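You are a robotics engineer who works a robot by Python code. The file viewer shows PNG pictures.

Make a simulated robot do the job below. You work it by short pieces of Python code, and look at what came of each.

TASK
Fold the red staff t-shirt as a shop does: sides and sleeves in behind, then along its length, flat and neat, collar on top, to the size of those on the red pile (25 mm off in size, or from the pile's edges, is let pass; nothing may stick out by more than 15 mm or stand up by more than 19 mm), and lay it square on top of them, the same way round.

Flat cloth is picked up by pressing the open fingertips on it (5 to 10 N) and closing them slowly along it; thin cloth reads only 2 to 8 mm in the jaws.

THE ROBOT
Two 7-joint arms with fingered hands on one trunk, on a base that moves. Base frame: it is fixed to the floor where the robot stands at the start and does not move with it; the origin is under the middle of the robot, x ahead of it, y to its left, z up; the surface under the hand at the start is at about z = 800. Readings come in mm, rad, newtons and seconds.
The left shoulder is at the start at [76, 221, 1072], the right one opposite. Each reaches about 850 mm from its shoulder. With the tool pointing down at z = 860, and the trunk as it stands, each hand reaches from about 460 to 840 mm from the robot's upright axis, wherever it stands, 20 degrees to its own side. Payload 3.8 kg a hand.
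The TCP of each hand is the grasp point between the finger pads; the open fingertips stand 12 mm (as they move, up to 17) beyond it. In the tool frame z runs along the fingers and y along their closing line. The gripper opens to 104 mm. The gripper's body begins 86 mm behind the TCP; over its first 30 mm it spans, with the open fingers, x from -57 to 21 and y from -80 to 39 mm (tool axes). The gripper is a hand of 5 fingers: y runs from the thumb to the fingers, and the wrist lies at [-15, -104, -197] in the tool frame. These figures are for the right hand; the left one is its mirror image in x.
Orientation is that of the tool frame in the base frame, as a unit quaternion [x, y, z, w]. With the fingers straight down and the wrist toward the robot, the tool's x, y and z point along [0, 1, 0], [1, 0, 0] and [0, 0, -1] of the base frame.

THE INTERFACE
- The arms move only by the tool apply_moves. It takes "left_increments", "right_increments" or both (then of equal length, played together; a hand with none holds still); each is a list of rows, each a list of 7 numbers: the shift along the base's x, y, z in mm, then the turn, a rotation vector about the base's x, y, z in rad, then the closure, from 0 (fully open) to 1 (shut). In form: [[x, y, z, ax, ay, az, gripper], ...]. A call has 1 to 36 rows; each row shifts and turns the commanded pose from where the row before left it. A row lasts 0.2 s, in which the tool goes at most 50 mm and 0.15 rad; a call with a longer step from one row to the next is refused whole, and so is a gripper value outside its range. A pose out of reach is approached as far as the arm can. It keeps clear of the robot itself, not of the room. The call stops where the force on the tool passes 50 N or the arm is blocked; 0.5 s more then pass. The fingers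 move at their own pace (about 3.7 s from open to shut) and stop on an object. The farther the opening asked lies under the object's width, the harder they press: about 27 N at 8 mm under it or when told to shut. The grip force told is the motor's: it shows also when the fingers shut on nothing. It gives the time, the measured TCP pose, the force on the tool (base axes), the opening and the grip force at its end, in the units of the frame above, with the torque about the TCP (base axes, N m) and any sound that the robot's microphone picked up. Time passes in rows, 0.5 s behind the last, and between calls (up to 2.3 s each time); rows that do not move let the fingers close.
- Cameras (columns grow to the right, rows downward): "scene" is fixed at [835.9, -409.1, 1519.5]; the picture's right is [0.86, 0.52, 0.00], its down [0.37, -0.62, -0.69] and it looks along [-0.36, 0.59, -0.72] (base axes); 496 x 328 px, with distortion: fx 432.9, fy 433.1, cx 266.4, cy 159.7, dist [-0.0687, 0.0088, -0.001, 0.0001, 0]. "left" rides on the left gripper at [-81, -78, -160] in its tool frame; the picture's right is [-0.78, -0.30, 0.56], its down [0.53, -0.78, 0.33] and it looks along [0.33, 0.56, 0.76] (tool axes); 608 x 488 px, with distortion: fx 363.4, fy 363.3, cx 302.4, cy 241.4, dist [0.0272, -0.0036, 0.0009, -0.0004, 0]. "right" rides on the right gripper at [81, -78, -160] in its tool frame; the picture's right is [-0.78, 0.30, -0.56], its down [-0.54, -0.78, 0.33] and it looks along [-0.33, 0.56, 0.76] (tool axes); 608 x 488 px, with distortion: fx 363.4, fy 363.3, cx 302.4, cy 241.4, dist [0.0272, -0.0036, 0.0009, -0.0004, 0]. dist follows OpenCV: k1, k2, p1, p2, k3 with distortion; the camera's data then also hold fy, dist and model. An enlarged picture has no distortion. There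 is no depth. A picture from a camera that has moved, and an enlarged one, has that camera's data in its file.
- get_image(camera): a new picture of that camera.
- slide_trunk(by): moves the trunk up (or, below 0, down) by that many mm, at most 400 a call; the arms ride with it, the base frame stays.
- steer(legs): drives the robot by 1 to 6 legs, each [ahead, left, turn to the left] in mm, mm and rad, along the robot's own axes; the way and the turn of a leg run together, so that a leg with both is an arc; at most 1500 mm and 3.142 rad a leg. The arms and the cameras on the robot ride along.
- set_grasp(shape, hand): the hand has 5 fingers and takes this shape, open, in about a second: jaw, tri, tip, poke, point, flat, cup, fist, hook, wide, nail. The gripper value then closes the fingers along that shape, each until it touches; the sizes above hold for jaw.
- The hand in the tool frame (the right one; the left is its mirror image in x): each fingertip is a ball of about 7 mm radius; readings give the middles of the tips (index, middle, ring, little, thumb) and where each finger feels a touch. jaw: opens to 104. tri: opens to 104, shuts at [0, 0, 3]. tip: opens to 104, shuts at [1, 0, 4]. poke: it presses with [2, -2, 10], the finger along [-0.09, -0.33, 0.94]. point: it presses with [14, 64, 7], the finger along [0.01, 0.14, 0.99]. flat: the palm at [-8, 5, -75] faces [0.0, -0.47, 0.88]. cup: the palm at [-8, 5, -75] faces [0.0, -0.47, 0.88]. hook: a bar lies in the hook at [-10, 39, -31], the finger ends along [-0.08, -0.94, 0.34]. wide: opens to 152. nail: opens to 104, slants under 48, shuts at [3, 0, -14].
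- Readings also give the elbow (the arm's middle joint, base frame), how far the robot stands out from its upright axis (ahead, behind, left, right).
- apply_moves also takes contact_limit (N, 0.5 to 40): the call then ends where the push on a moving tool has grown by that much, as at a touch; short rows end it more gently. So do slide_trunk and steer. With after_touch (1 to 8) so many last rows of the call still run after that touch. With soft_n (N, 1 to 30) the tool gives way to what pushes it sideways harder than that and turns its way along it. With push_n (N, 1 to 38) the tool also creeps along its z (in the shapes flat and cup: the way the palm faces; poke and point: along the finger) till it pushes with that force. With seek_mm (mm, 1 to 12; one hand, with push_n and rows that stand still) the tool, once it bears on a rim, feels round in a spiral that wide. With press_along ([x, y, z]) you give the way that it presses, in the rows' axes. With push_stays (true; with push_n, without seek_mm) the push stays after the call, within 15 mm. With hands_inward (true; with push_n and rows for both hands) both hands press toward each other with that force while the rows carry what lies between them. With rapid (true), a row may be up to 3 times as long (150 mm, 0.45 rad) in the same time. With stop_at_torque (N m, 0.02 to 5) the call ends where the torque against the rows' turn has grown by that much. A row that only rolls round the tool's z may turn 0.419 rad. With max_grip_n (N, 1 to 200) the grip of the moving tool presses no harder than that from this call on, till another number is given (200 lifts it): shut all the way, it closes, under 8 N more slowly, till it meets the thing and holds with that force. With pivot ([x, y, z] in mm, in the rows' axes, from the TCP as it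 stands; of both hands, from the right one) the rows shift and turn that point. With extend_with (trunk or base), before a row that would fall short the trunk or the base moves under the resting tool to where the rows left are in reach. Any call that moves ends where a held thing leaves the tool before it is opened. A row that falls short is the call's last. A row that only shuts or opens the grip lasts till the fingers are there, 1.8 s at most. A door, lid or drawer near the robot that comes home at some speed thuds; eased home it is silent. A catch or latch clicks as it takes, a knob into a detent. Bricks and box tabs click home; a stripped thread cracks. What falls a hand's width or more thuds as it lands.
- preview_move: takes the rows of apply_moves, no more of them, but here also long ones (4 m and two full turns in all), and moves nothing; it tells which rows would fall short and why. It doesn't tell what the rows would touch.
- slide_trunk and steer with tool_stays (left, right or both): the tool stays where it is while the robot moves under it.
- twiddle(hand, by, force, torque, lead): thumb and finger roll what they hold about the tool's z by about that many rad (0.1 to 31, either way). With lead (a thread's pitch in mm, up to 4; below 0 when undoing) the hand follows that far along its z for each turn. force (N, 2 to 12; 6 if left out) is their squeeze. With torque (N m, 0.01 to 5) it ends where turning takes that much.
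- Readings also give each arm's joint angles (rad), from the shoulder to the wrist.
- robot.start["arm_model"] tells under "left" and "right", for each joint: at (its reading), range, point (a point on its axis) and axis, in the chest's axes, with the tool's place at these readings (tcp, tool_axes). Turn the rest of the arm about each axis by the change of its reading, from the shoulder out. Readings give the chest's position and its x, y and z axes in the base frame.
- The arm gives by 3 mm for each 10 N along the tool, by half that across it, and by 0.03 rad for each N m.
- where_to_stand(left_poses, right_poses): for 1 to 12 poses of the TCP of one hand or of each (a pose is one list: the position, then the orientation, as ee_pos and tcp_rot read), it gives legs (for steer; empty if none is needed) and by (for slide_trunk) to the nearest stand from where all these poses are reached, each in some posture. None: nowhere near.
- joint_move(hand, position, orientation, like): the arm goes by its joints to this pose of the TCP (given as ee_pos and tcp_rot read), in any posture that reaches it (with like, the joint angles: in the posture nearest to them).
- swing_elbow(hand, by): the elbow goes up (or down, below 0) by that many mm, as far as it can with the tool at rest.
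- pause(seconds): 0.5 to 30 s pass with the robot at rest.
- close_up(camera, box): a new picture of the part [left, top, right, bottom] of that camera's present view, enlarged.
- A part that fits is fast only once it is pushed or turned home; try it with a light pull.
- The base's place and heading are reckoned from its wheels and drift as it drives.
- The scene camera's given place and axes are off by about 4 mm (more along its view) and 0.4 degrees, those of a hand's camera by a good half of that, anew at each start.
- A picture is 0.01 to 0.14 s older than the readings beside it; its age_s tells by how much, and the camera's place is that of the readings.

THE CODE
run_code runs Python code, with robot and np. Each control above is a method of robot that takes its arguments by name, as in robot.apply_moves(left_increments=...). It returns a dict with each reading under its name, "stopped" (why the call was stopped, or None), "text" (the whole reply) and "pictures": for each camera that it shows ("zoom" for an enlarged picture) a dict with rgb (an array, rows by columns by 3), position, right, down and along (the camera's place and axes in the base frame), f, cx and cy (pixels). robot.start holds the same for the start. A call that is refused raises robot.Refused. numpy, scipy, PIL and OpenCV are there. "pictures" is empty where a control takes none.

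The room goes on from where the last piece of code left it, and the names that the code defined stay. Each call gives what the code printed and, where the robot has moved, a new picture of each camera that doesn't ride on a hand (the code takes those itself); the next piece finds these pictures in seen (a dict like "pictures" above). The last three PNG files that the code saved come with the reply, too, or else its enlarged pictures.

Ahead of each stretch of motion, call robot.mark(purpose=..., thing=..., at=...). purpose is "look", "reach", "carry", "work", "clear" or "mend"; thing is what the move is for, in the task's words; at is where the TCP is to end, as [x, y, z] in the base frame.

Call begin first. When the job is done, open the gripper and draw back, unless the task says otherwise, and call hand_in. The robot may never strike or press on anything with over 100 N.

Request:
begin()

```text
The code runs in /workdir/runs/start0.
time: 0.0
left_ee_pos: [453.8, 145.8, 1071.6]
left_tcp_rot: [0.708, 0.707, 0.001, 0.005]
left_force: [0.0, 0.0, 0.0]
left_wrist_torque: [0.0, 0.0, 0.0]
left_grip_width: 103.7
left_finger_force: 0.0
left_shape: jaw
left_fingertips: [[-6.1, 57.8, 3.3], [10.5, 58.4, 3.6], [28.3, 60.3, 0.2], [42.7, 57.6, -19.2], [-0.1, -59.2, 2.0]]
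left_joint angles: [2.142, 0.986, -1.265, 2.182, 1.454, -1.696, 1.162]
left_elbow: [246.8, 449.1, 1142.0]
right_ee_pos: [541.8, -266.3, 1093.0]
right_tcp_rot: [0.706, 0.708, 0.002, 0.0]
right_force: [0.0, 0.0, 0.0]
right_wrist_torque: [0.0, 0.0, 0.0]
right_grip_width: 103.7
right_finger_force: 0.1
right_shape: jaw
right_fingertips: [[5.3, 57.8, 2.8], [-11.0, 59.1, 4.3], [-27.9, 58.9, 0.4], [-43.2, 56.9, -19.0], [0.5, -58.6, 1.9]]
right_joint angles: [1.871, 1.059, -0.995, 1.829, 1.325, -1.689, 0.674]
right_elbow: [239.0, -463.9, 1100.0]
trunk travel left (down, up): [-159.0, 298.0]
robot x, y, heading: [-0.0, 2.6, -0.001]
stands out: [620.0, 320.0, 520.0, 540.0]
chest position: [37.1, -0.1, 1081.3]
chest axes: [[0.9732, 0.0, -0.2301], [0.0, 1.0, 0.0], [0.2301, 0.0, 0.9732]]
at 0 s; pictures: scene
```

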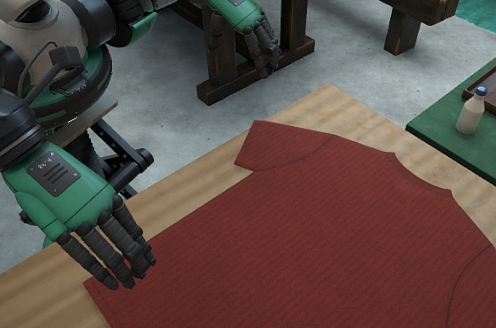

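```python
from PIL import Image
import json
print(robot.start.keys())
def save(p,name):
    Image.fromarray(p['rgb']).save(name)
for c in ['left','right']:
    r=robot.get_image(camera=c)
    p=r['pictures'][c]
    save(p,c+'.png')
    print({k:v for k,v in p.items() if k!='rgb'})
p=robot.start['pictures']['scene']
print({k:v for k,v in p.items() if k!='rgb'})
Image.fromarray(p['rgb']).resize((1488,984),Image.LANCZOS).save('scene.png')
print(robot.start['arm_model'])
```

```text
dict_keys(['stopped', 'text', 'time', 'left_ee_pos', 'left_tcp_rot', 'left_force', 'left_wrist_torque', 'left_grip_width', 'left_finger_force', 'left_shape', 'left_fingertips', 'left_joint angles', 'left_elbow', 'right_ee_pos', 'right_tcp_rot', 'right_force', 'right_wrist_torque', 'right_grip_width', 'right_finger_force', 'right_shape', 'right_fingertips', 'right_joint angles', 'right_elbow', 'trunk travel left (down, up)', 'robot x, y, heading', 'stands out', 'chest position', 'chest axes', 'pictures', 'arm_model'])
{'position': array([ 374. ,   65.8, 1230.7]), 'right': array([-0.2936, -0.7783, -0.555 ]), 'down': array([-0.773 ,  0.5349, -0.3411]), 'along': array([ 0.5623,  0.3288, -0.7587]), 'f': 363.4, 'cx': 302.4, 'cy': 241.4, 'fy': 363.3, 'dist': array([ 0.0272, -0.0036,  0.0009, -0.0004,  0.    ]), 'model': 'radial', 'age_s': 0.024}
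{'position': array([ 462.5, -187.3, 1252.9]), 'right': array([ 0.2979, -0.7768,  0.5549]), 'down': array([-0.7742, -0.5367, -0.3356]), 'along': array([ 0.5584, -0.3296, -0.7613]), 'f': 363.4, 'cx': 302.4, 'cy': 241.4, 'fy': 363.3, 'dist': array([ 0.0272, -0.0036,  0.0009, -0.0004,  0.    ]), 'model': 'radial', 'age_s': 0.03}
{'position': array([ 835.9, -409.1, 1519.5]), 'right': array([0.8568, 0.5157, 0.    ]), 'down': array([ 0.3719, -0.618 , -0.6926]), 'along': array([-0.3572,  0.5934, -0.7213]), 'f': 432.9, 'cx': 266.4, 'cy': 159.7, 'fy': 433.1, 'dist': array([-0.0687,  0.0088, -0.001 ,  0.0001,  0.    ]), 'model': 'radial', 'age_s': 0.096}
{'left': {'at': [2.14152, 0.98663, -1.26606, 2.18236, 1.45316, -1.69629, 1.16326], 'range': [[-1.15192, 2.96706], [-0.40143, 2.56563], [-2.56563, 2.56563], [0.03491, 2.51327], [-2.86234, 2.86234], [-2.00713, 2.00713], [-3.00197, 3.00197]], 'point': [[39.6, 152.1, 0.2], [39.6, 221.1, 0.2], [80.3, 294.2, 26.3], [190.2, 449.2, 107.4], [225.6, 364.9, 166.9], [258.8, 162.1, 253.4], [301.5, 161.8, 218.6]], 'axis': [[0.0, -1.0, 0.0], [-0.5404, 0.0, 0.8414], [-0.464, -0.8342, -0.2981], [0.7262, -0.1655, -0.6673], [-0.1489, 0.9097, -0.3877], [-0.5814, -0.3977, -0.7098], [-0.775, 0.0049, 0.632]], 'slides': [False, False, False, False, False, False, False], 'tcp': [407.3, 145.9, 86.8], 'tool_axes': [[0.0029, 1.0, -0.0042], [0.9711, -0.0018, 0.2386], [0.2386, -0.0048, -0.9711]]}, 'right': {'at': [1.87152, 1.05959, -0.99536, 1.82911, 1.32523, -1.68878, 0.67335], 'range': [[-1.15192, 2.96706], [-0.40143, 2.56563], [-2.56563, 2.56563], [0.03491, 2.51327], [-2.86234, 2.86234], [-2.00713, 2.00713], [-3.00197, 3.00197]], 'point': [[39.6, -152.1, 0.2], [39.6, -221.1, 0.2], [80.6, -297.5, 12.9], [192.0, -463.6, 64.4], [251.4, -420.4, 144.9], [340.7, -282.2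, 295.5], [383.1, -281.9, 260.5]], 'axis': [[0.0, -1.0, 0.0], [0.2964, 0.0, -0.955], [0.4673, -0.8721, 0.1451], [-0.702, -0.2662, 0.6605], [0.4002, 0.6197, 0.6751], [0.4007, -0.7809, 0.4792], [0.7713, 0.0052, -0.6364]], 'slides': [False, False, False, False, False, False, False], 'tcp': [488.1, -266.1, 128.0], 'tool_axes': [[-0.0049, 1.0, 0.0022], [0.9725, 0.0043, 0.233], [0.233, 0.0033, -0.9725]]}}
at 0 s; pictures: left.png, right.png, scene.png
```

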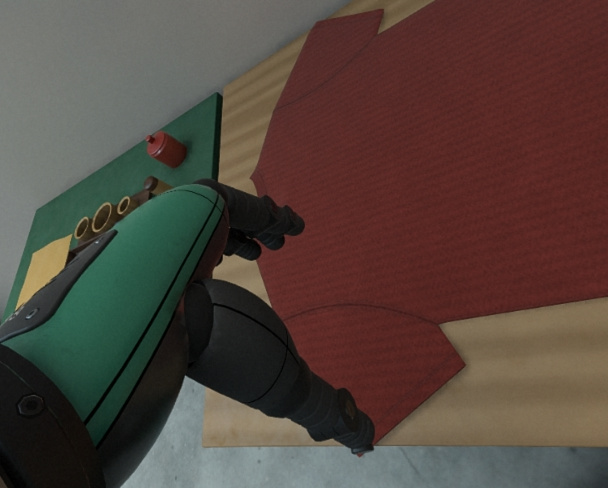

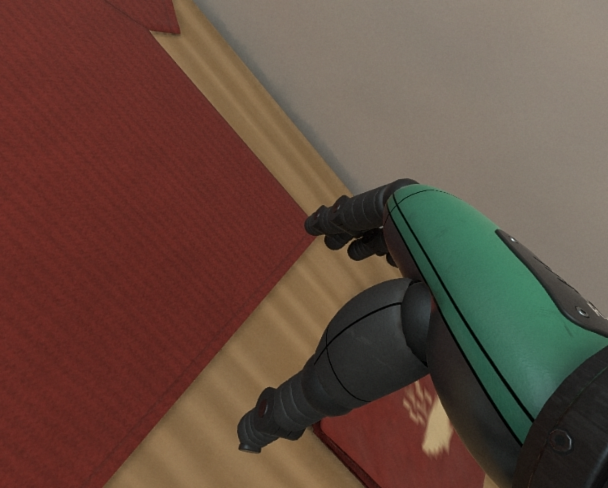

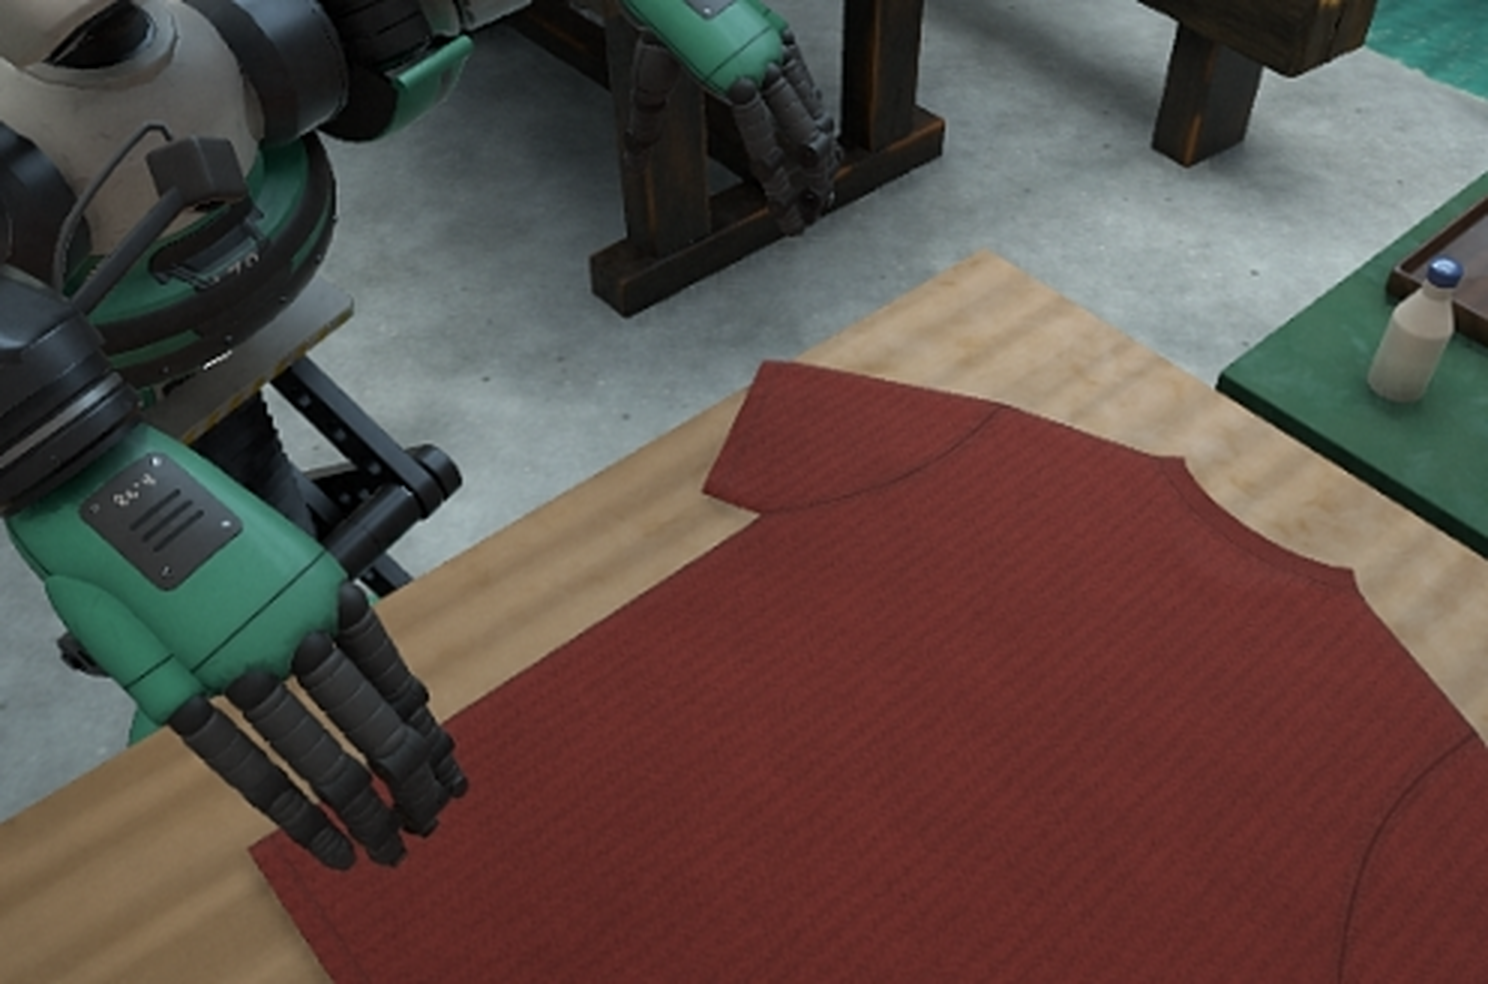

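```python
import cv2
from PIL import ImageDraw
def proj(p,P):
    P=np.asarray(P,float); d=P-np.array(p['position'])
    z=d@np.array(p['along']); x=d@np.array(p['right'])/z; y=d@np.array(p['down'])/z
    if 'dist' in p and p['dist'] is not None:
        k1,k2,p1,p2,k3=p['dist']; r2=x*x+y*y; s=1+k1*r2+k2*r2*r2+k3*r2**3
        xd=x*s+2*p1*x*y+p2*(r2+2*x*x); yd=y*s+p1*(r2+2*y*y)+2*p2*x*y
        bad=(r2>2.0)|(z<=0)
    else: xd,yd=x,y; bad=z<=0
    u=p['f']*xd+p['cx']; v=p.get('fy',p['f'])*yd+p['cy']
    return np.where(bad,-1e4,u),np.where(bad,-1e4,v)
def ray(p,u,v):
    K=np.array([[p['f'],0,p['cx']],[0,p.get('fy',p['f']),p['cy']],[0,0,1]])
    D=np.array(p['dist']) if p.get('dist') is not None else np.zeros(5)
    x,y=cv2.undistortPoints(np.array([[[u,v]]],float),K,D)[0,0]
    d=x*np.array(p['right'])+y*np.array(p['down'])+np.array(p['along'])
    return np.array(p['position']),d/np.linalg.norm(d)
def back(p,u,v,z=800):
    o,d=ray(p,u,v); return o+d*(z-o[2])/d[2]
def ortho(p,xr=(250,1250),yr=(-900,600),z=800,s=1.0,grid=100,gain=1.0):
    # picture: up = +x, left = +y
    xs=np.arange(xr[1],xr[0],-1/s); ys=np.arange(yr[1],yr[0],-1/s)
    X,Y=np.meshgrid(xs,ys,indexing='ij')
    u,v=proj(p,np.stack([X,Y,np.full_like(X,z)],-1))
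    im=cv2.remap(p['rgb'],u.astype(np.float32),v.astype(np.float32),cv2.INTER_CUBIC)
    im=np.clip(im.astype(float)*gain,0,255).astype(np.uint8)
    I=Image.fromarray(im)
    if grid:
        d=ImageDraw.Draw(I,'RGBA')
        for x in range(int(np.ceil(xr[0]/grid))*grid,int(xr[1]),grid):
            r=(xr[1]-x)*s; d.line([(0,r),(I.width,r)],fill=(255,255,255,60)); d.text((2,r),str(x),fill=(0,255,255,255))
        for y in range(int(np.ceil(yr[0]/grid))*grid,int(yr[1]),grid):
            c=(yr[1]-y)*s; d.line([(c,0),(c,I.height)],fill=(255,255,255,60)); d.text((c+2,2),str(y),fill=(0,255,255,255))
    return I
P0={c:robot.get_image(camera=c)['pictures'][c] for c in ['left','right','scene']}
for c in P0: ortho(P0[c],gain=1.4).save('o_'+c+'.png')
```

```text
at 0 s; pictures: o_left.png, o_right.png, o_scene.png
```

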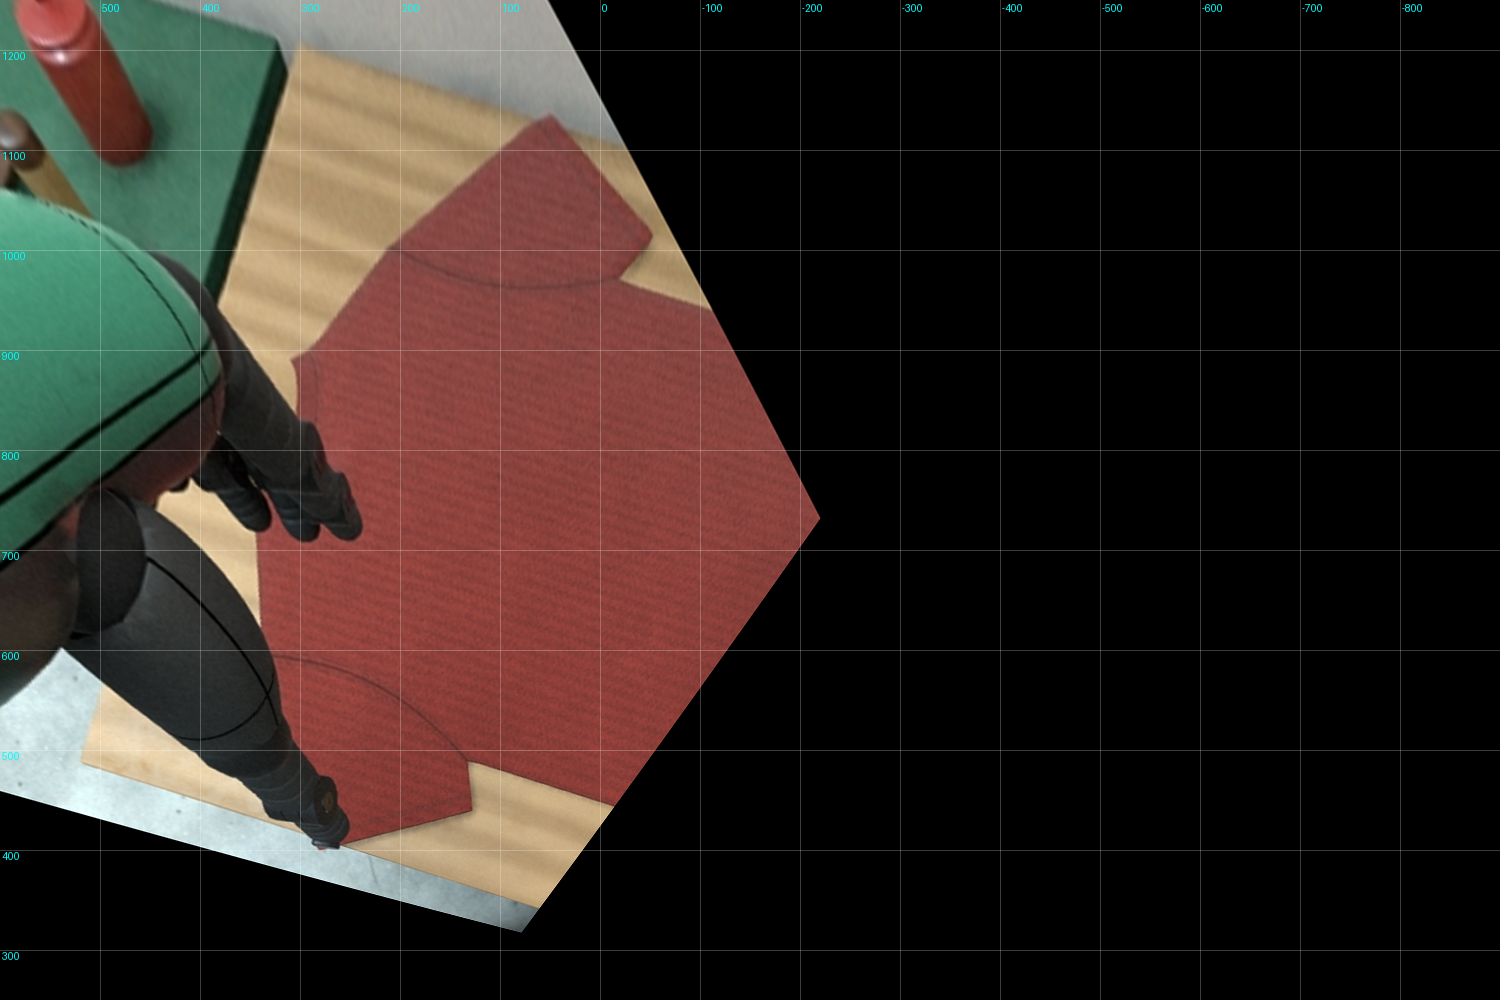

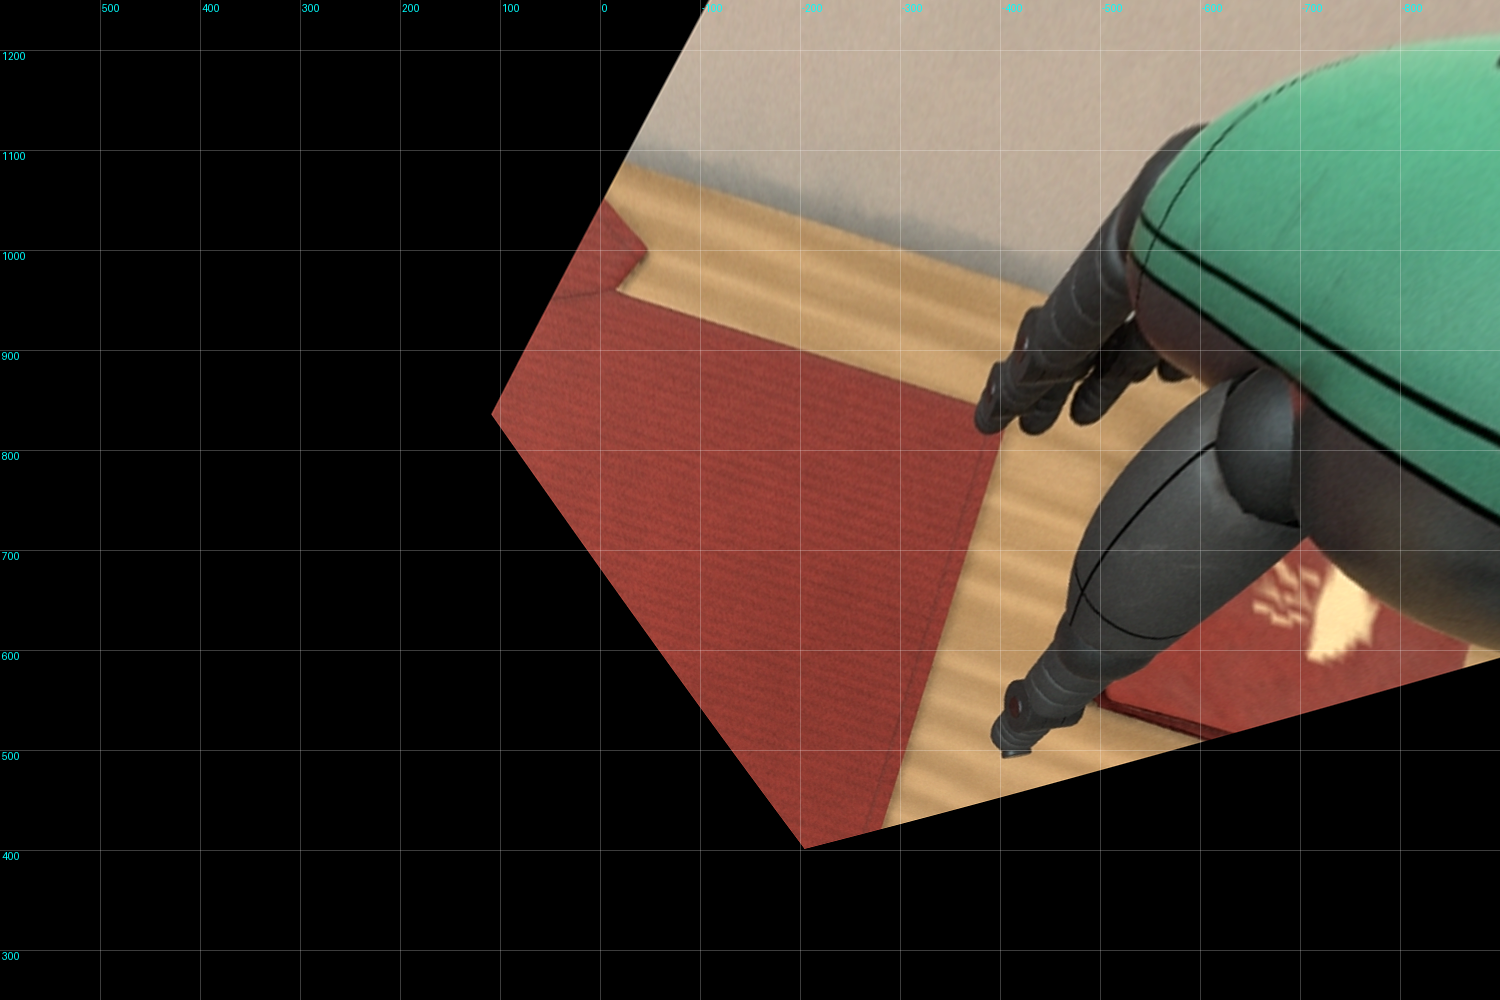

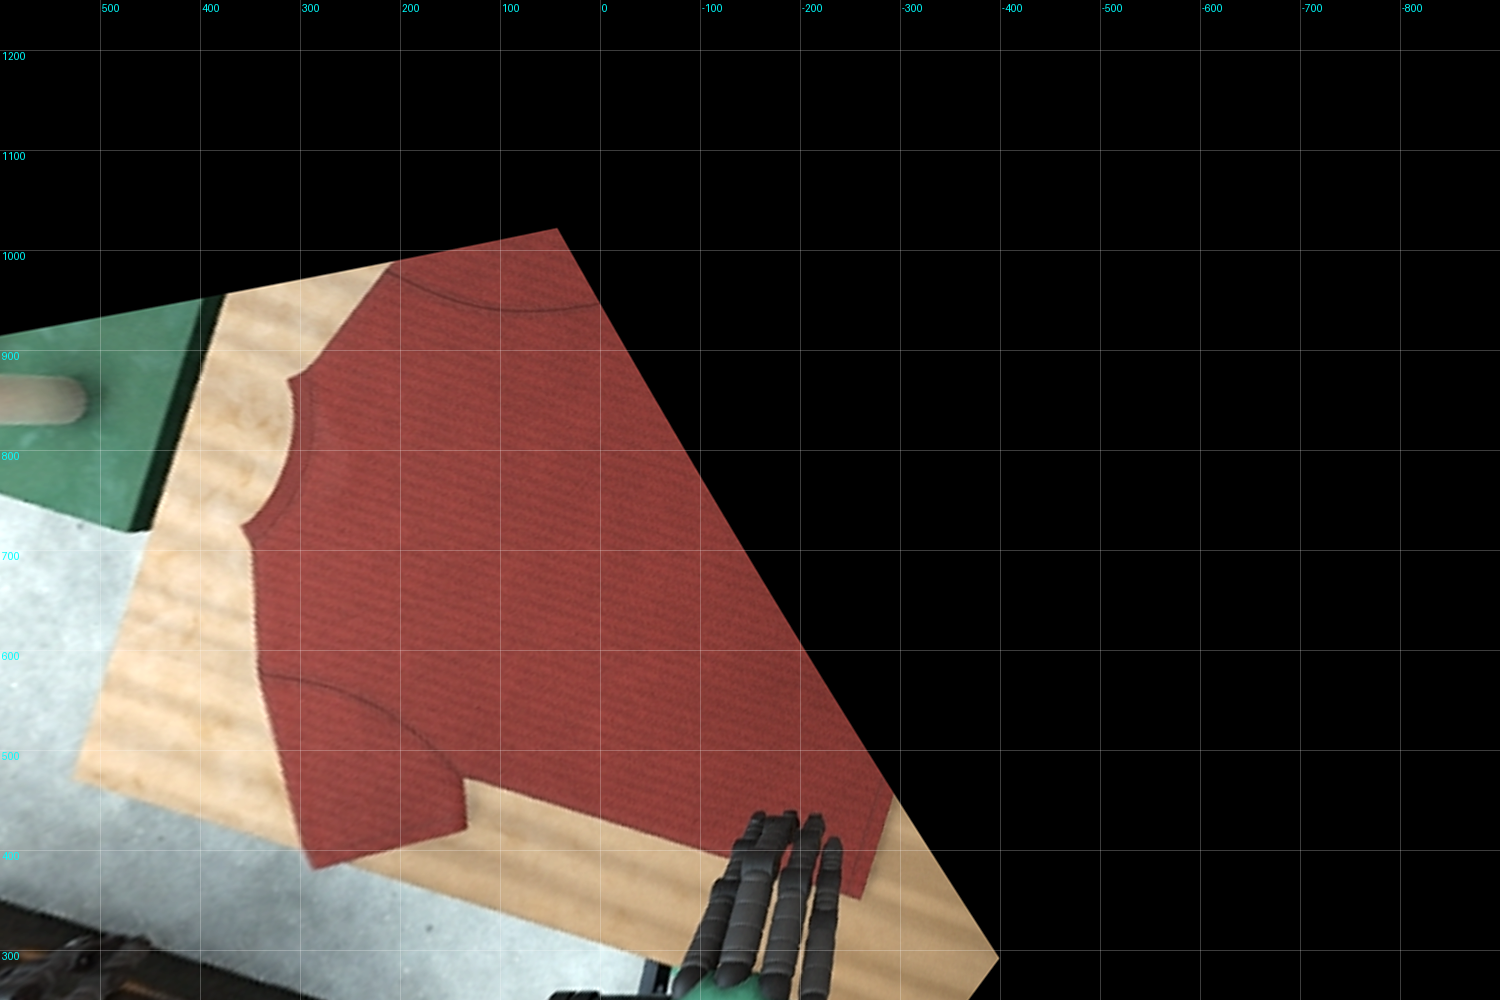

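```python
from scipy.spatial.transform import Rotation as R
z=robot.close_up(camera='right',box=[300,350,500,488]); save(z['pictures']['zoom'],'z1.png')
def tri(obs):
    A=np.zeros((3,3));b=np.zeros(3)
    for p,u,v in obs:
        o,d=ray(p,u,v); M=np.eye(3)-np.outer(d,d); A+=M;b+=M@o
    X=np.linalg.solve(A,b)
    return X,[float(np.linalg.norm(np.cross(X-ray(p,u,v)[0],ray(p,u,v)[1]))) for p,u,v in obs]
def via(c,x,y): 
    u,v=proj(P0[c],[x,y,800]); return (P0[c],float(u),float(v))
for name,obs in dict(armpit=[via('left',490,132),via('scene',473,137)],slv=[via('left',440,128),via('scene',422,133)],
   fsh=[via('left',1003,212),via('scene',980,212)],col=[via('left',890,309),via('scene',871,313)],corner=[via('left',487,520),via('scene',471,527)],
   farm=[via('left',971,-19),via('right',959,-16)],fslv=[via('left',1015,-53),via('right',1000,-49)]).items():
    print(name,np.round(tri(obs)[0],1),np.round(tri(obs)[1],1))
th=np.radians(-17.4)
def T2B(U,V,z): return np.array([U*np.cos(th)-V*np.sin(th),U*np.sin(th)+V*np.cos(th),z])
Rdown=R.from_matrix(np.array([[0,1,0],[1,0,0],[0,0,-1]]).T)
def ori(yaw): return R.from_euler('z',yaw)*Rdown
for Uf in [900,950,1000,1030]:
    r=robot.where_to_stand(left_poses=[list(T2B(Uf,360,815))+list(ori(th).as_quat())],right_poses=[list(T2B(890,-120,815))+list(ori(th).as_quat())])
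    print(Uf,r['text'])
```

```text
armpit [483.2 126.8 817.4] [3.1 3.1]
slv [434.6 122.3 818.7] [3.8 3.8]
fsh [978.6 204.2 813.9] [3.3 3.3]
col [870.6 299.2 815.2] [1.1 1.1]
corner [481.7 498.8 820.9] [0.6 0.6]
farm [953.1 -17.7 809.3] [3.1 3.1]
fslv [992.4 -50.4 810.9] [3.7 3.7]
900 legs: [[225.0, 75.0, 0.0], [0.0, 0.0, -0.262]]
by: 0.0
950 legs: [[225.0, 75.0, 0.0], [0.0, 0.0, -0.262]]
by: 0.0
1000 legs: None
by: None
1030 legs: None
by: None
at 0 s; pictures: scene, z1.png
```

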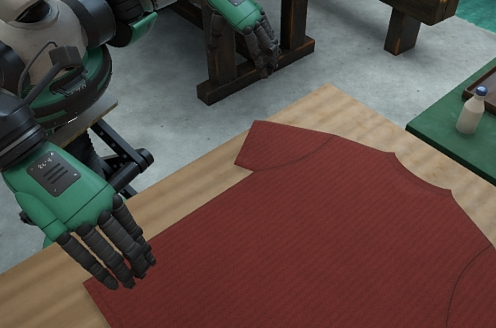

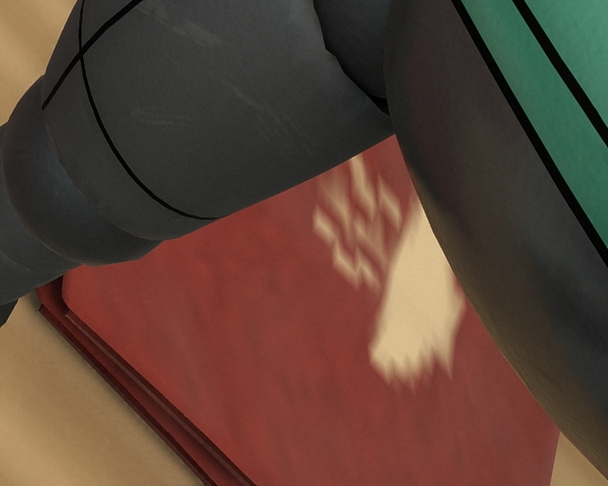

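```python
S=dict(robot.start)
def upd(r):
    for k,v in r.items():
        if k not in('pictures',): S[k]=v
    return r
def pose(h): return np.array(S[h+'_ee_pos'],float),R.from_quat(S[h+'_tcp_rot'])
def brief(r=None):
    r=r or S
    print('t',r.get('time'),'stopped:',r.get('stopped'))
    for h in['left','right']:
        if h+'_ee_pos' in r: print(' ',h,np.round(r[h+'_ee_pos'],1),np.round(r[h+'_tcp_rot'],3),'F',r[h+'_force'],'w',r[h+'_grip_width'],'gf',r[h+'_finger_force'])
def ease(n):
    t=np.arange(n+1)/n; return 0.5*t+0.5*(3*t*t-2*t**3)
def line_rows(p0,R0,p1,R1,g0,g1,n):
    s=ease(n); rv=(R1*R0.inv()).as_rotvec()
    return [list((np.array(p1)-p0)*(s[i+1]-s[i]))+list(rv*(s[i+1]-s[i]))+[float(g0+(g1-g0)*(i+1)/n)] for i in range(n)]
p,Rr=pose('right')
tgt=np.array([520,-530,1100.]); 
rows=line_rows(p,Rr,tgt,ori(np.radians(-55)),0,0,10)
print(robot.preview_move(right_increments=rows)['text'])
robot.mark(purpose='look',thing='the red pile',at=list(tgt))
r=upd(robot.apply_moves(right_increments=rows)); brief(r)
P1=robot.get_image(camera='right')['pictures']['right']; save(P1,'right.png')
ortho(P1,xr=(250,1050),yr=(-1200,-200),z=830,gain=1.4).save('o.png')
```

```text
every row is in reach
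right fingertips at the last pose, as now bent (base frame): [[558.0, -574.0, 1097.0], [545.0, -585.0, 1096.0], [531.0, -594.0, 1100.0], [517.0, -601.0, 1119.0], [486.0, -482.0, 1098.0]]
t 2.5 stopped: None
  left [ 454.1  145.8 1071.2] [0.708 0.707 0.001 0.005] F [0.1, -0.2, 0.1] w 103.7 gf 0.0
  right [ 519.7 -529.7 1099.5] [ 0.954  0.3   -0.001 -0.003] F [0.2, 0.1, -0.4] w 103.7 gf 0.0
at 3 s; pictures: scene, right.png, o.png
```

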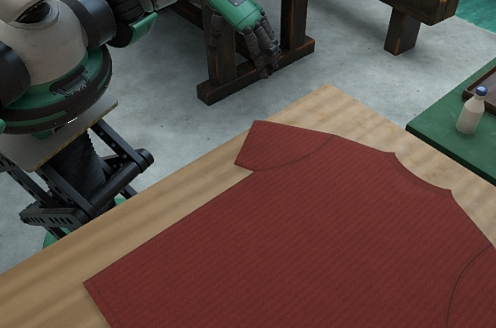

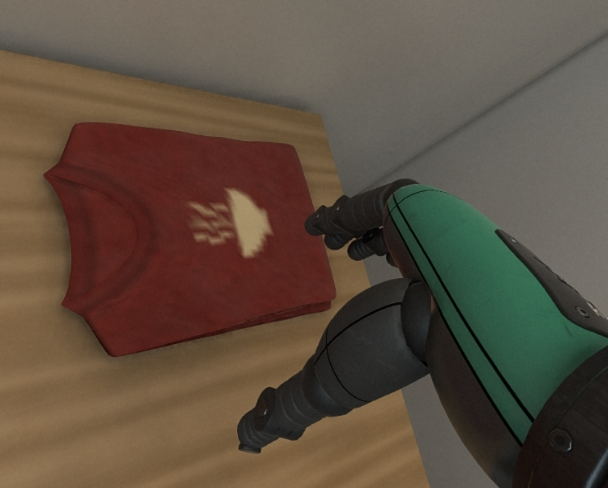

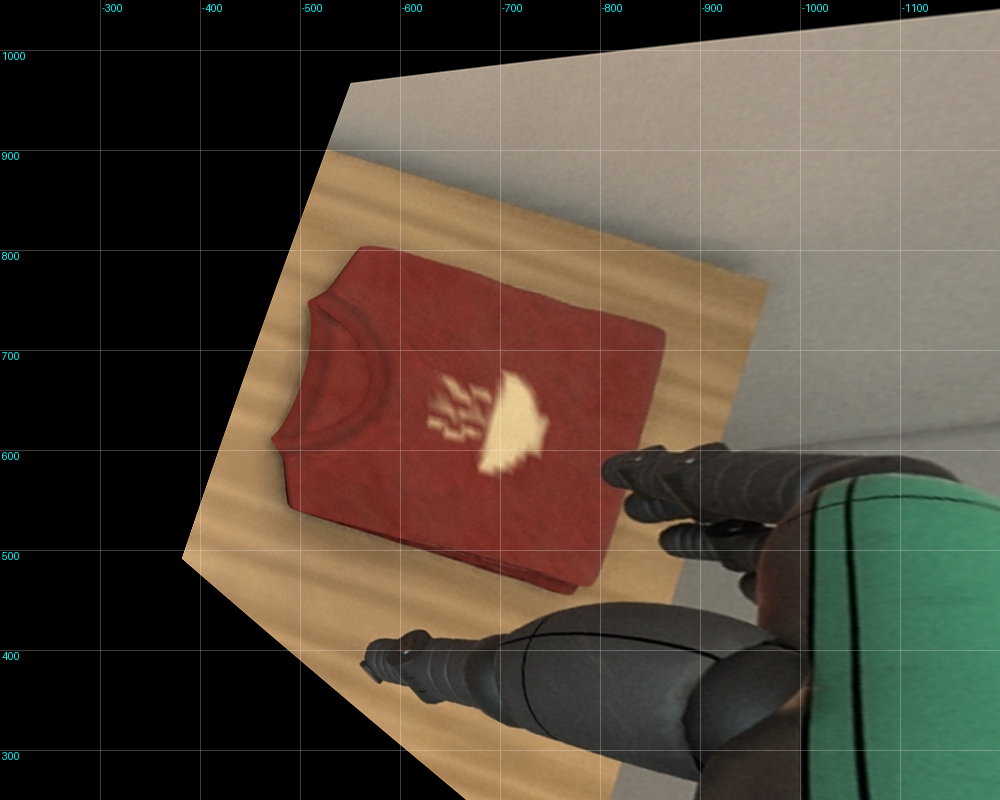

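```python
Z1=robot.close_up(camera='right',box=[30,100,350,370])['pictures']['zoom']; save(Z1,'z1.png')
Z2=robot.close_up(camera='right',box=[240,260,350,350])['pictures']['zoom']; save(Z2,'z2.png')
Z0=z['pictures']['zoom']
def B2T(P): return np.array([P[0]*np.cos(th)+P[1]*np.sin(th),-P[0]*np.sin(th)+P[1]*np.cos(th),P[2]])
def orthoT(p,ur=(250,1100),vr=(-750,650),z=803,s=1.0,grid=50,gain=1.4,raw=False):
    us=ur[1]-np.arange(int((ur[1]-ur[0])*s))/s; vs=vr[1]-np.arange(int((vr[1]-vr[0])*s))/s
    U,V=np.meshgrid(us,vs,indexing='ij')
    X=U*np.cos(th)-V*np.sin(th);Y=U*np.sin(th)+V*np.cos(th)
    u,v=proj(p,np.stack([X,Y,np.full_like(X,z)],-1))
    im=cv2.remap(p['rgb'],u.astype(np.float32),v.astype(np.float32),cv2.INTER_CUBIC)
    im=np.clip(im.astype(float)*gain,0,255).astype(np.uint8)
    if raw: return im
    I=Image.fromarray(im)
    if grid:
        d=ImageDraw.Draw(I,'RGBA')
        for x in range(int(np.ceil(ur[0]/grid))*grid,int(ur[1]),grid):
            r=(ur[1]-x)*s; d.line([(0,r),(I.width,r)],fill=(255,255,255,45)); d.text((2,r),str(x),fill=(0,255,255,255))
        for y in range(int(np.ceil(vr[0]/grid))*grid,int(vr[1]),grid):
            c=(vr[1]-y)*s; d.line([(c,0),(c,I.height)],fill=(255,255,255,45)); d.text((c+2,2),str(y),fill=(0,255,255,255))
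    return I
orthoT(Z1,ur=(600,1060),vr=(-720,-200),z=830,s=2).save('o.png')
print(Z1['rgb'].shape,{k:v for k,v in Z1.items() if k!='rgb'})
```

```text
(486, 608, 3) {'position': array([ 541.1, -421.4, 1259.8]), 'right': array([-0.4653, -0.6889,  0.5557]), 'down': array([-0.8842,  0.3328, -0.3279]), 'along': array([ 0.041 , -0.6438, -0.764 ]), 'f': 657.1, 'cx': 503.7, 'cy': 254.8, 'age_s': 0.052}
at 3 s; pictures: z1.png, z2.png, o.png
```

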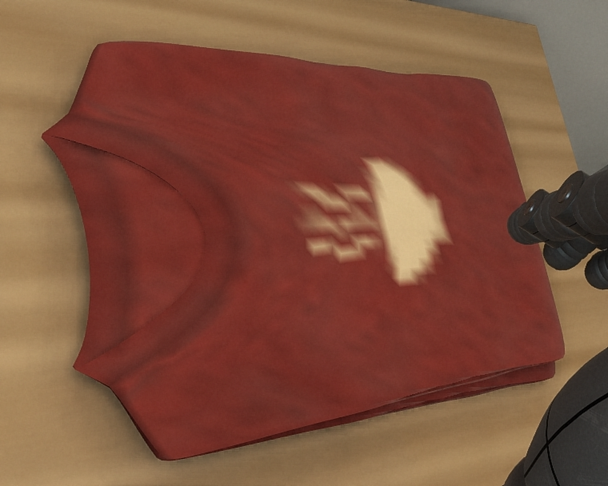

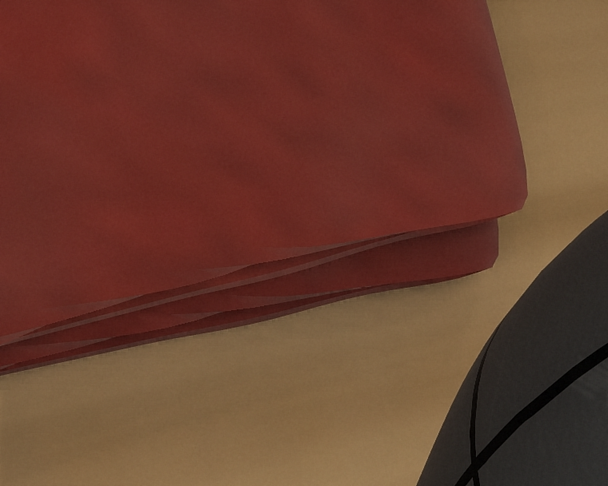

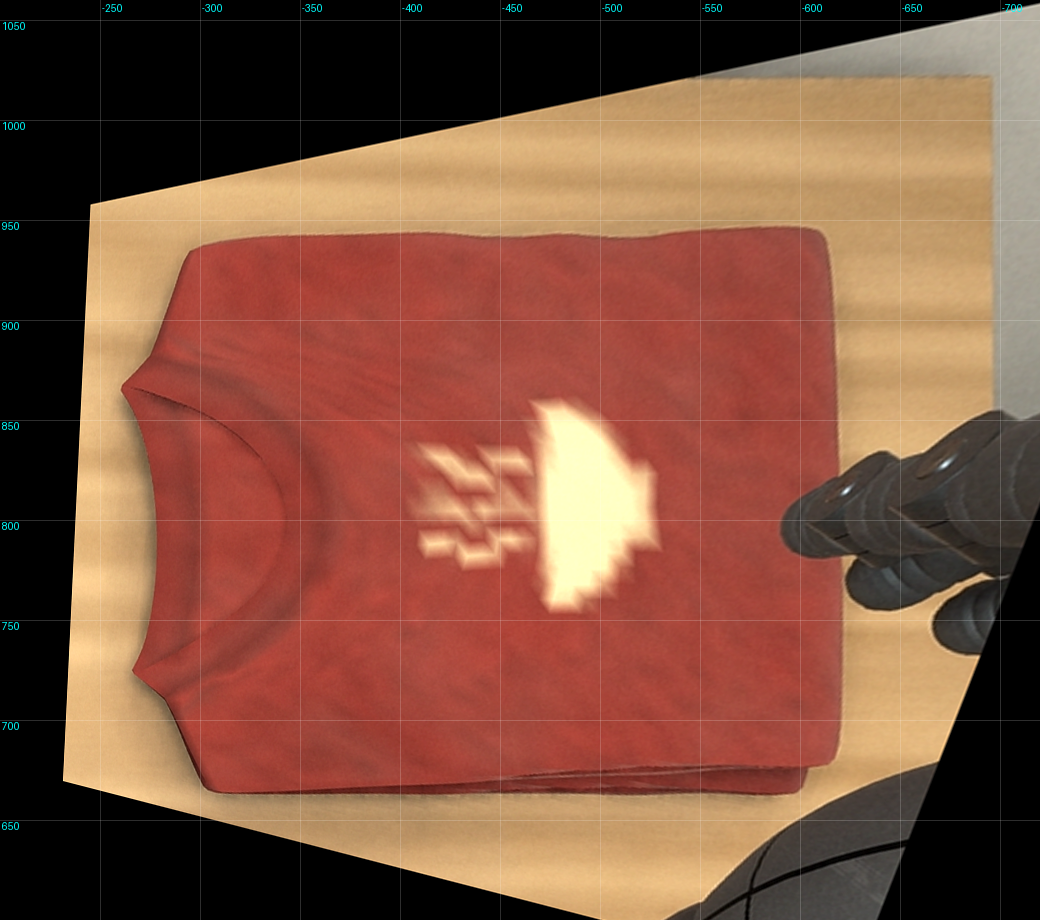

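```python
for name,obs in dict(bowl_rim=[(Z0,370,361),(Z1,395,283)],steam=[(Z0,314,219),(Z1,308,250)],corner=[(Z0,62,303),(Z1,160,458)],foot=[(Z0,466,305),(Z1,452,241)]).items():
    X,e=tri(obs); print(name,np.round(B2T(X),1),np.round(e,1))
Psc=robot.get_image(camera='scene')['pictures']['scene']
orthoT(Psc,ur=(250,1100),vr=(-250,700),z=805,s=1.3).save('o1.png')
orthoT(P0['left'],ur=(250,1100),vr=(-250,700),z=805,s=1.3).save('o2.png')
orthoT(P0['right'],ur=(250,1100),vr=(-700,400),z=805,s=1.3).save('o3.png')
```

```text
bowl_rim [ 758.  -472.3  827. ] [1.2 1.2]
steam [ 788.6 -409.2  827.4] [2.5 2.5]
corner [ 666.4 -303.4  828. ] [0. 0.]
foot [ 784.6 -489.2  870.1] [17.1 17.1]
at 3 s; pictures: o1.png, o2.png, o3.png
```

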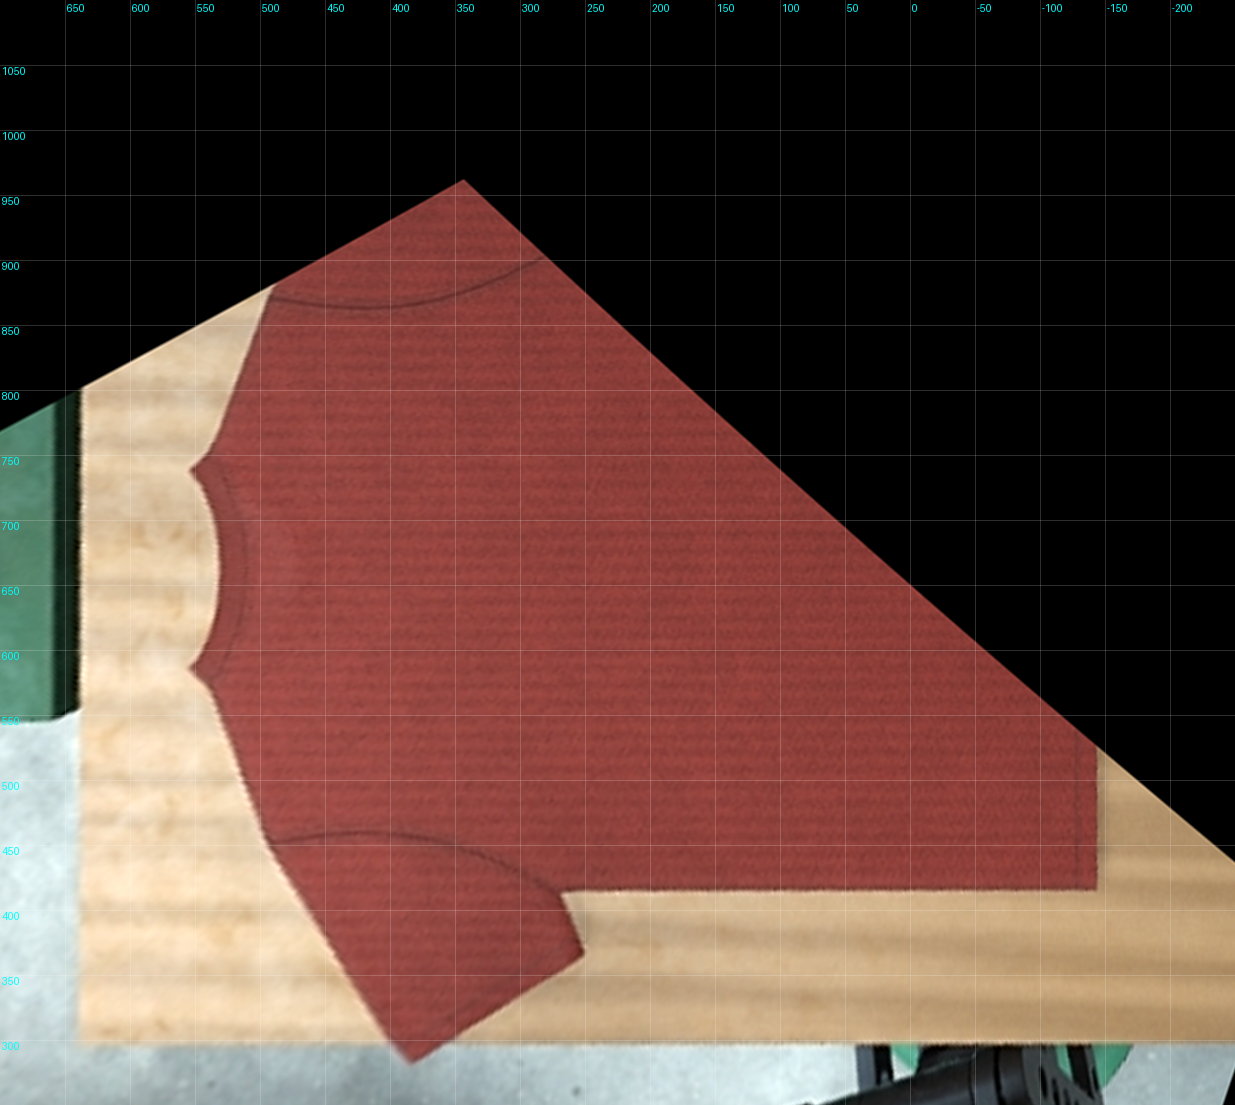

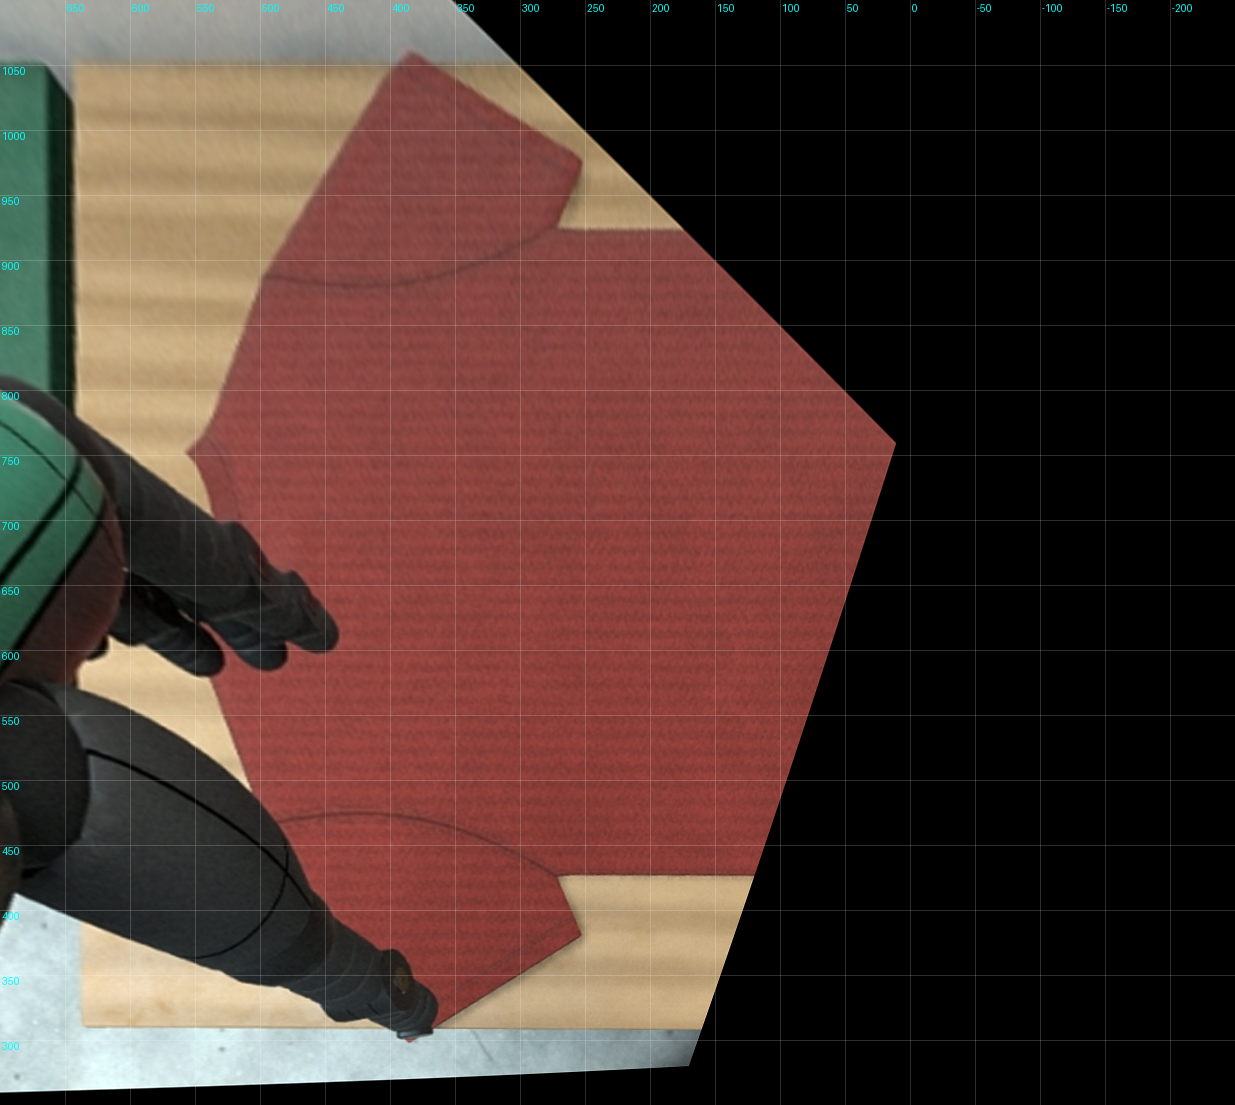

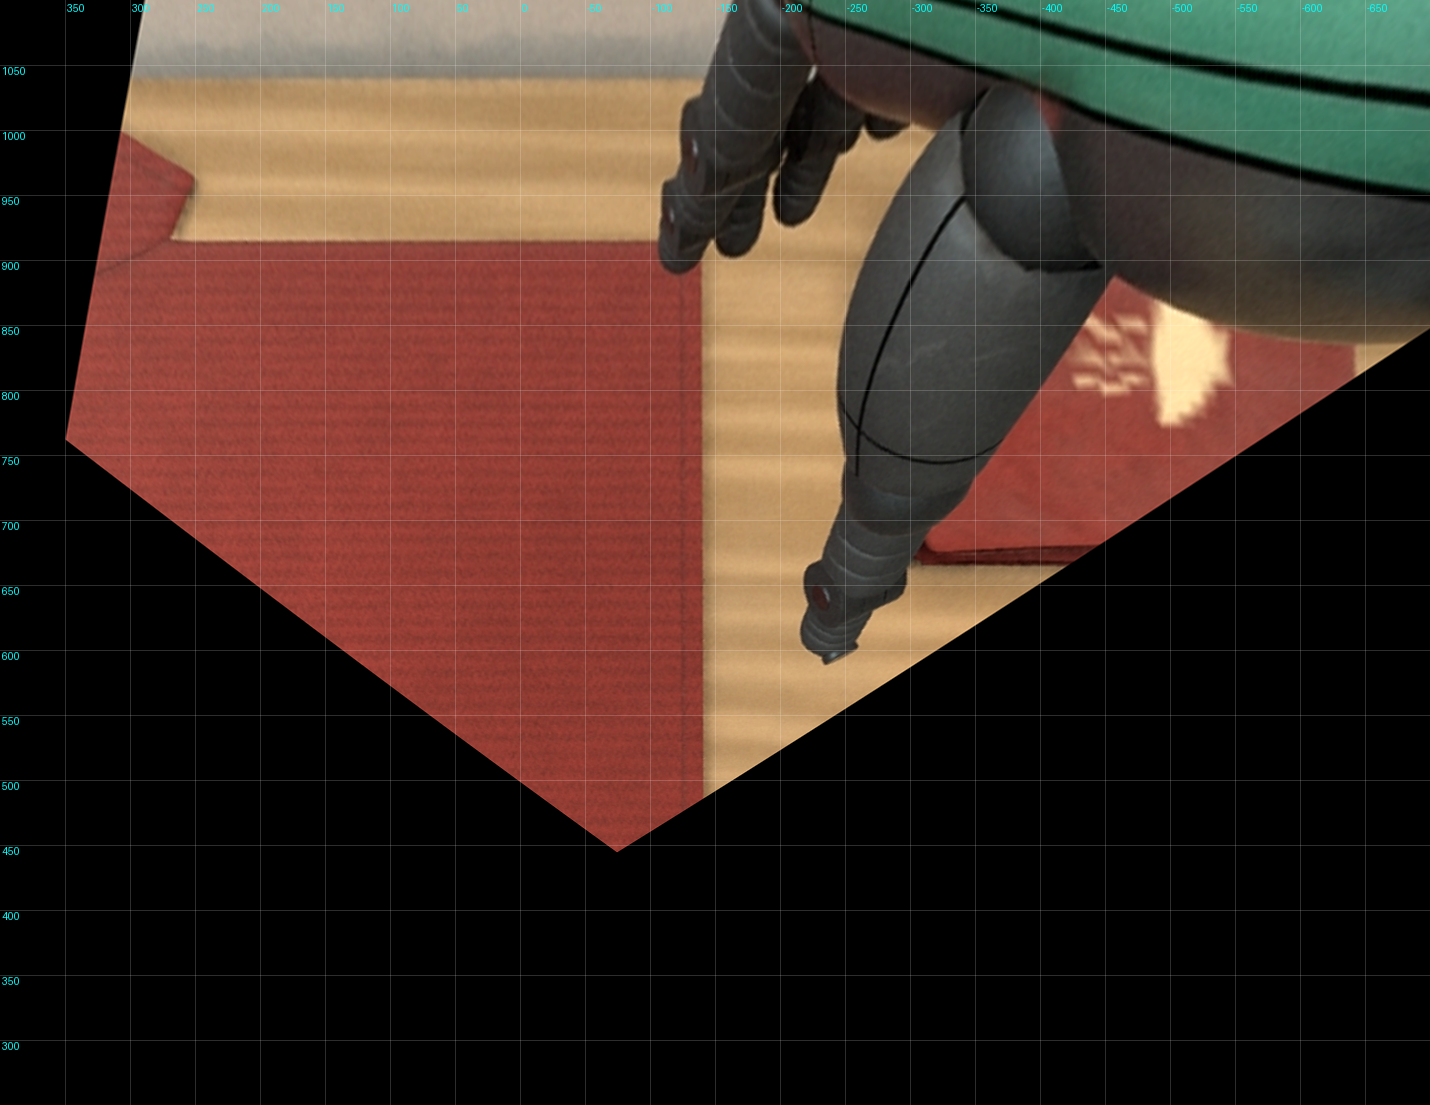

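```python
Zs=robot.close_up(camera='scene',box=[0,40,200,270])['pictures']['zoom']; 
Image.fromarray(np.clip(Zs['rgb']*1.6,0,255).astype(np.uint8)).resize((Zs['rgb'].shape[1]*3,Zs['rgb'].shape[0]*3),Image.LANCZOS).save('z1.png'); print(Zs['rgb'].shape)
for Uf,Vf in [(850,200),(900,200),(950,200),(975,200),(1000,200),(1030,200),(1100,200),(700,900),(700,1200),(700,1600),(-1000,200)]:
    r=robot.where_to_stand(left_poses=[list(T2B(Uf,Vf,815))+list(ori(th).as_quat())])
    print(Uf,Vf,r['text'].replace('\n',' '))
```

```text
(324, 496, 3)
850 200 legs: [[150.0, 0.0, 0.0], [0.0, 0.0, -0.524]] by: 0.0
900 200 legs: [[150.0, -150.0, 0.0], [0.0, 0.0, -0.524]] by: 0.0
950 200 legs: [[150.0, 0.0, 0.0], [0.0, 0.0, -1.047]] by: 0.0
975 200 legs: [[150.0, 0.0, 0.0], [0.0, 0.0, -1.047]] by: 0.0
1000 200 legs: [[150.0, 0.0, 0.0], [0.0, 0.0, -1.047]] by: 0.0
1030 200 legs: [[150.0, 0.0, 0.0], [0.0, 0.0, -1.047]] by: 0.0
1100 200 legs: None by: None
700 900 legs: [[300.0, 375.0, 0.0]] by: 0.0
700 1200 legs: [[375.0, 675.0, 0.0]] by: 0.0
700 1600 legs: [[600.0, 825.0, 0.0]] by: 0.0
-1000 200 legs: [[-600.0, 150.0, 0.0]] by: 0.0
at 3 s; pictures: scene, z1.png
```

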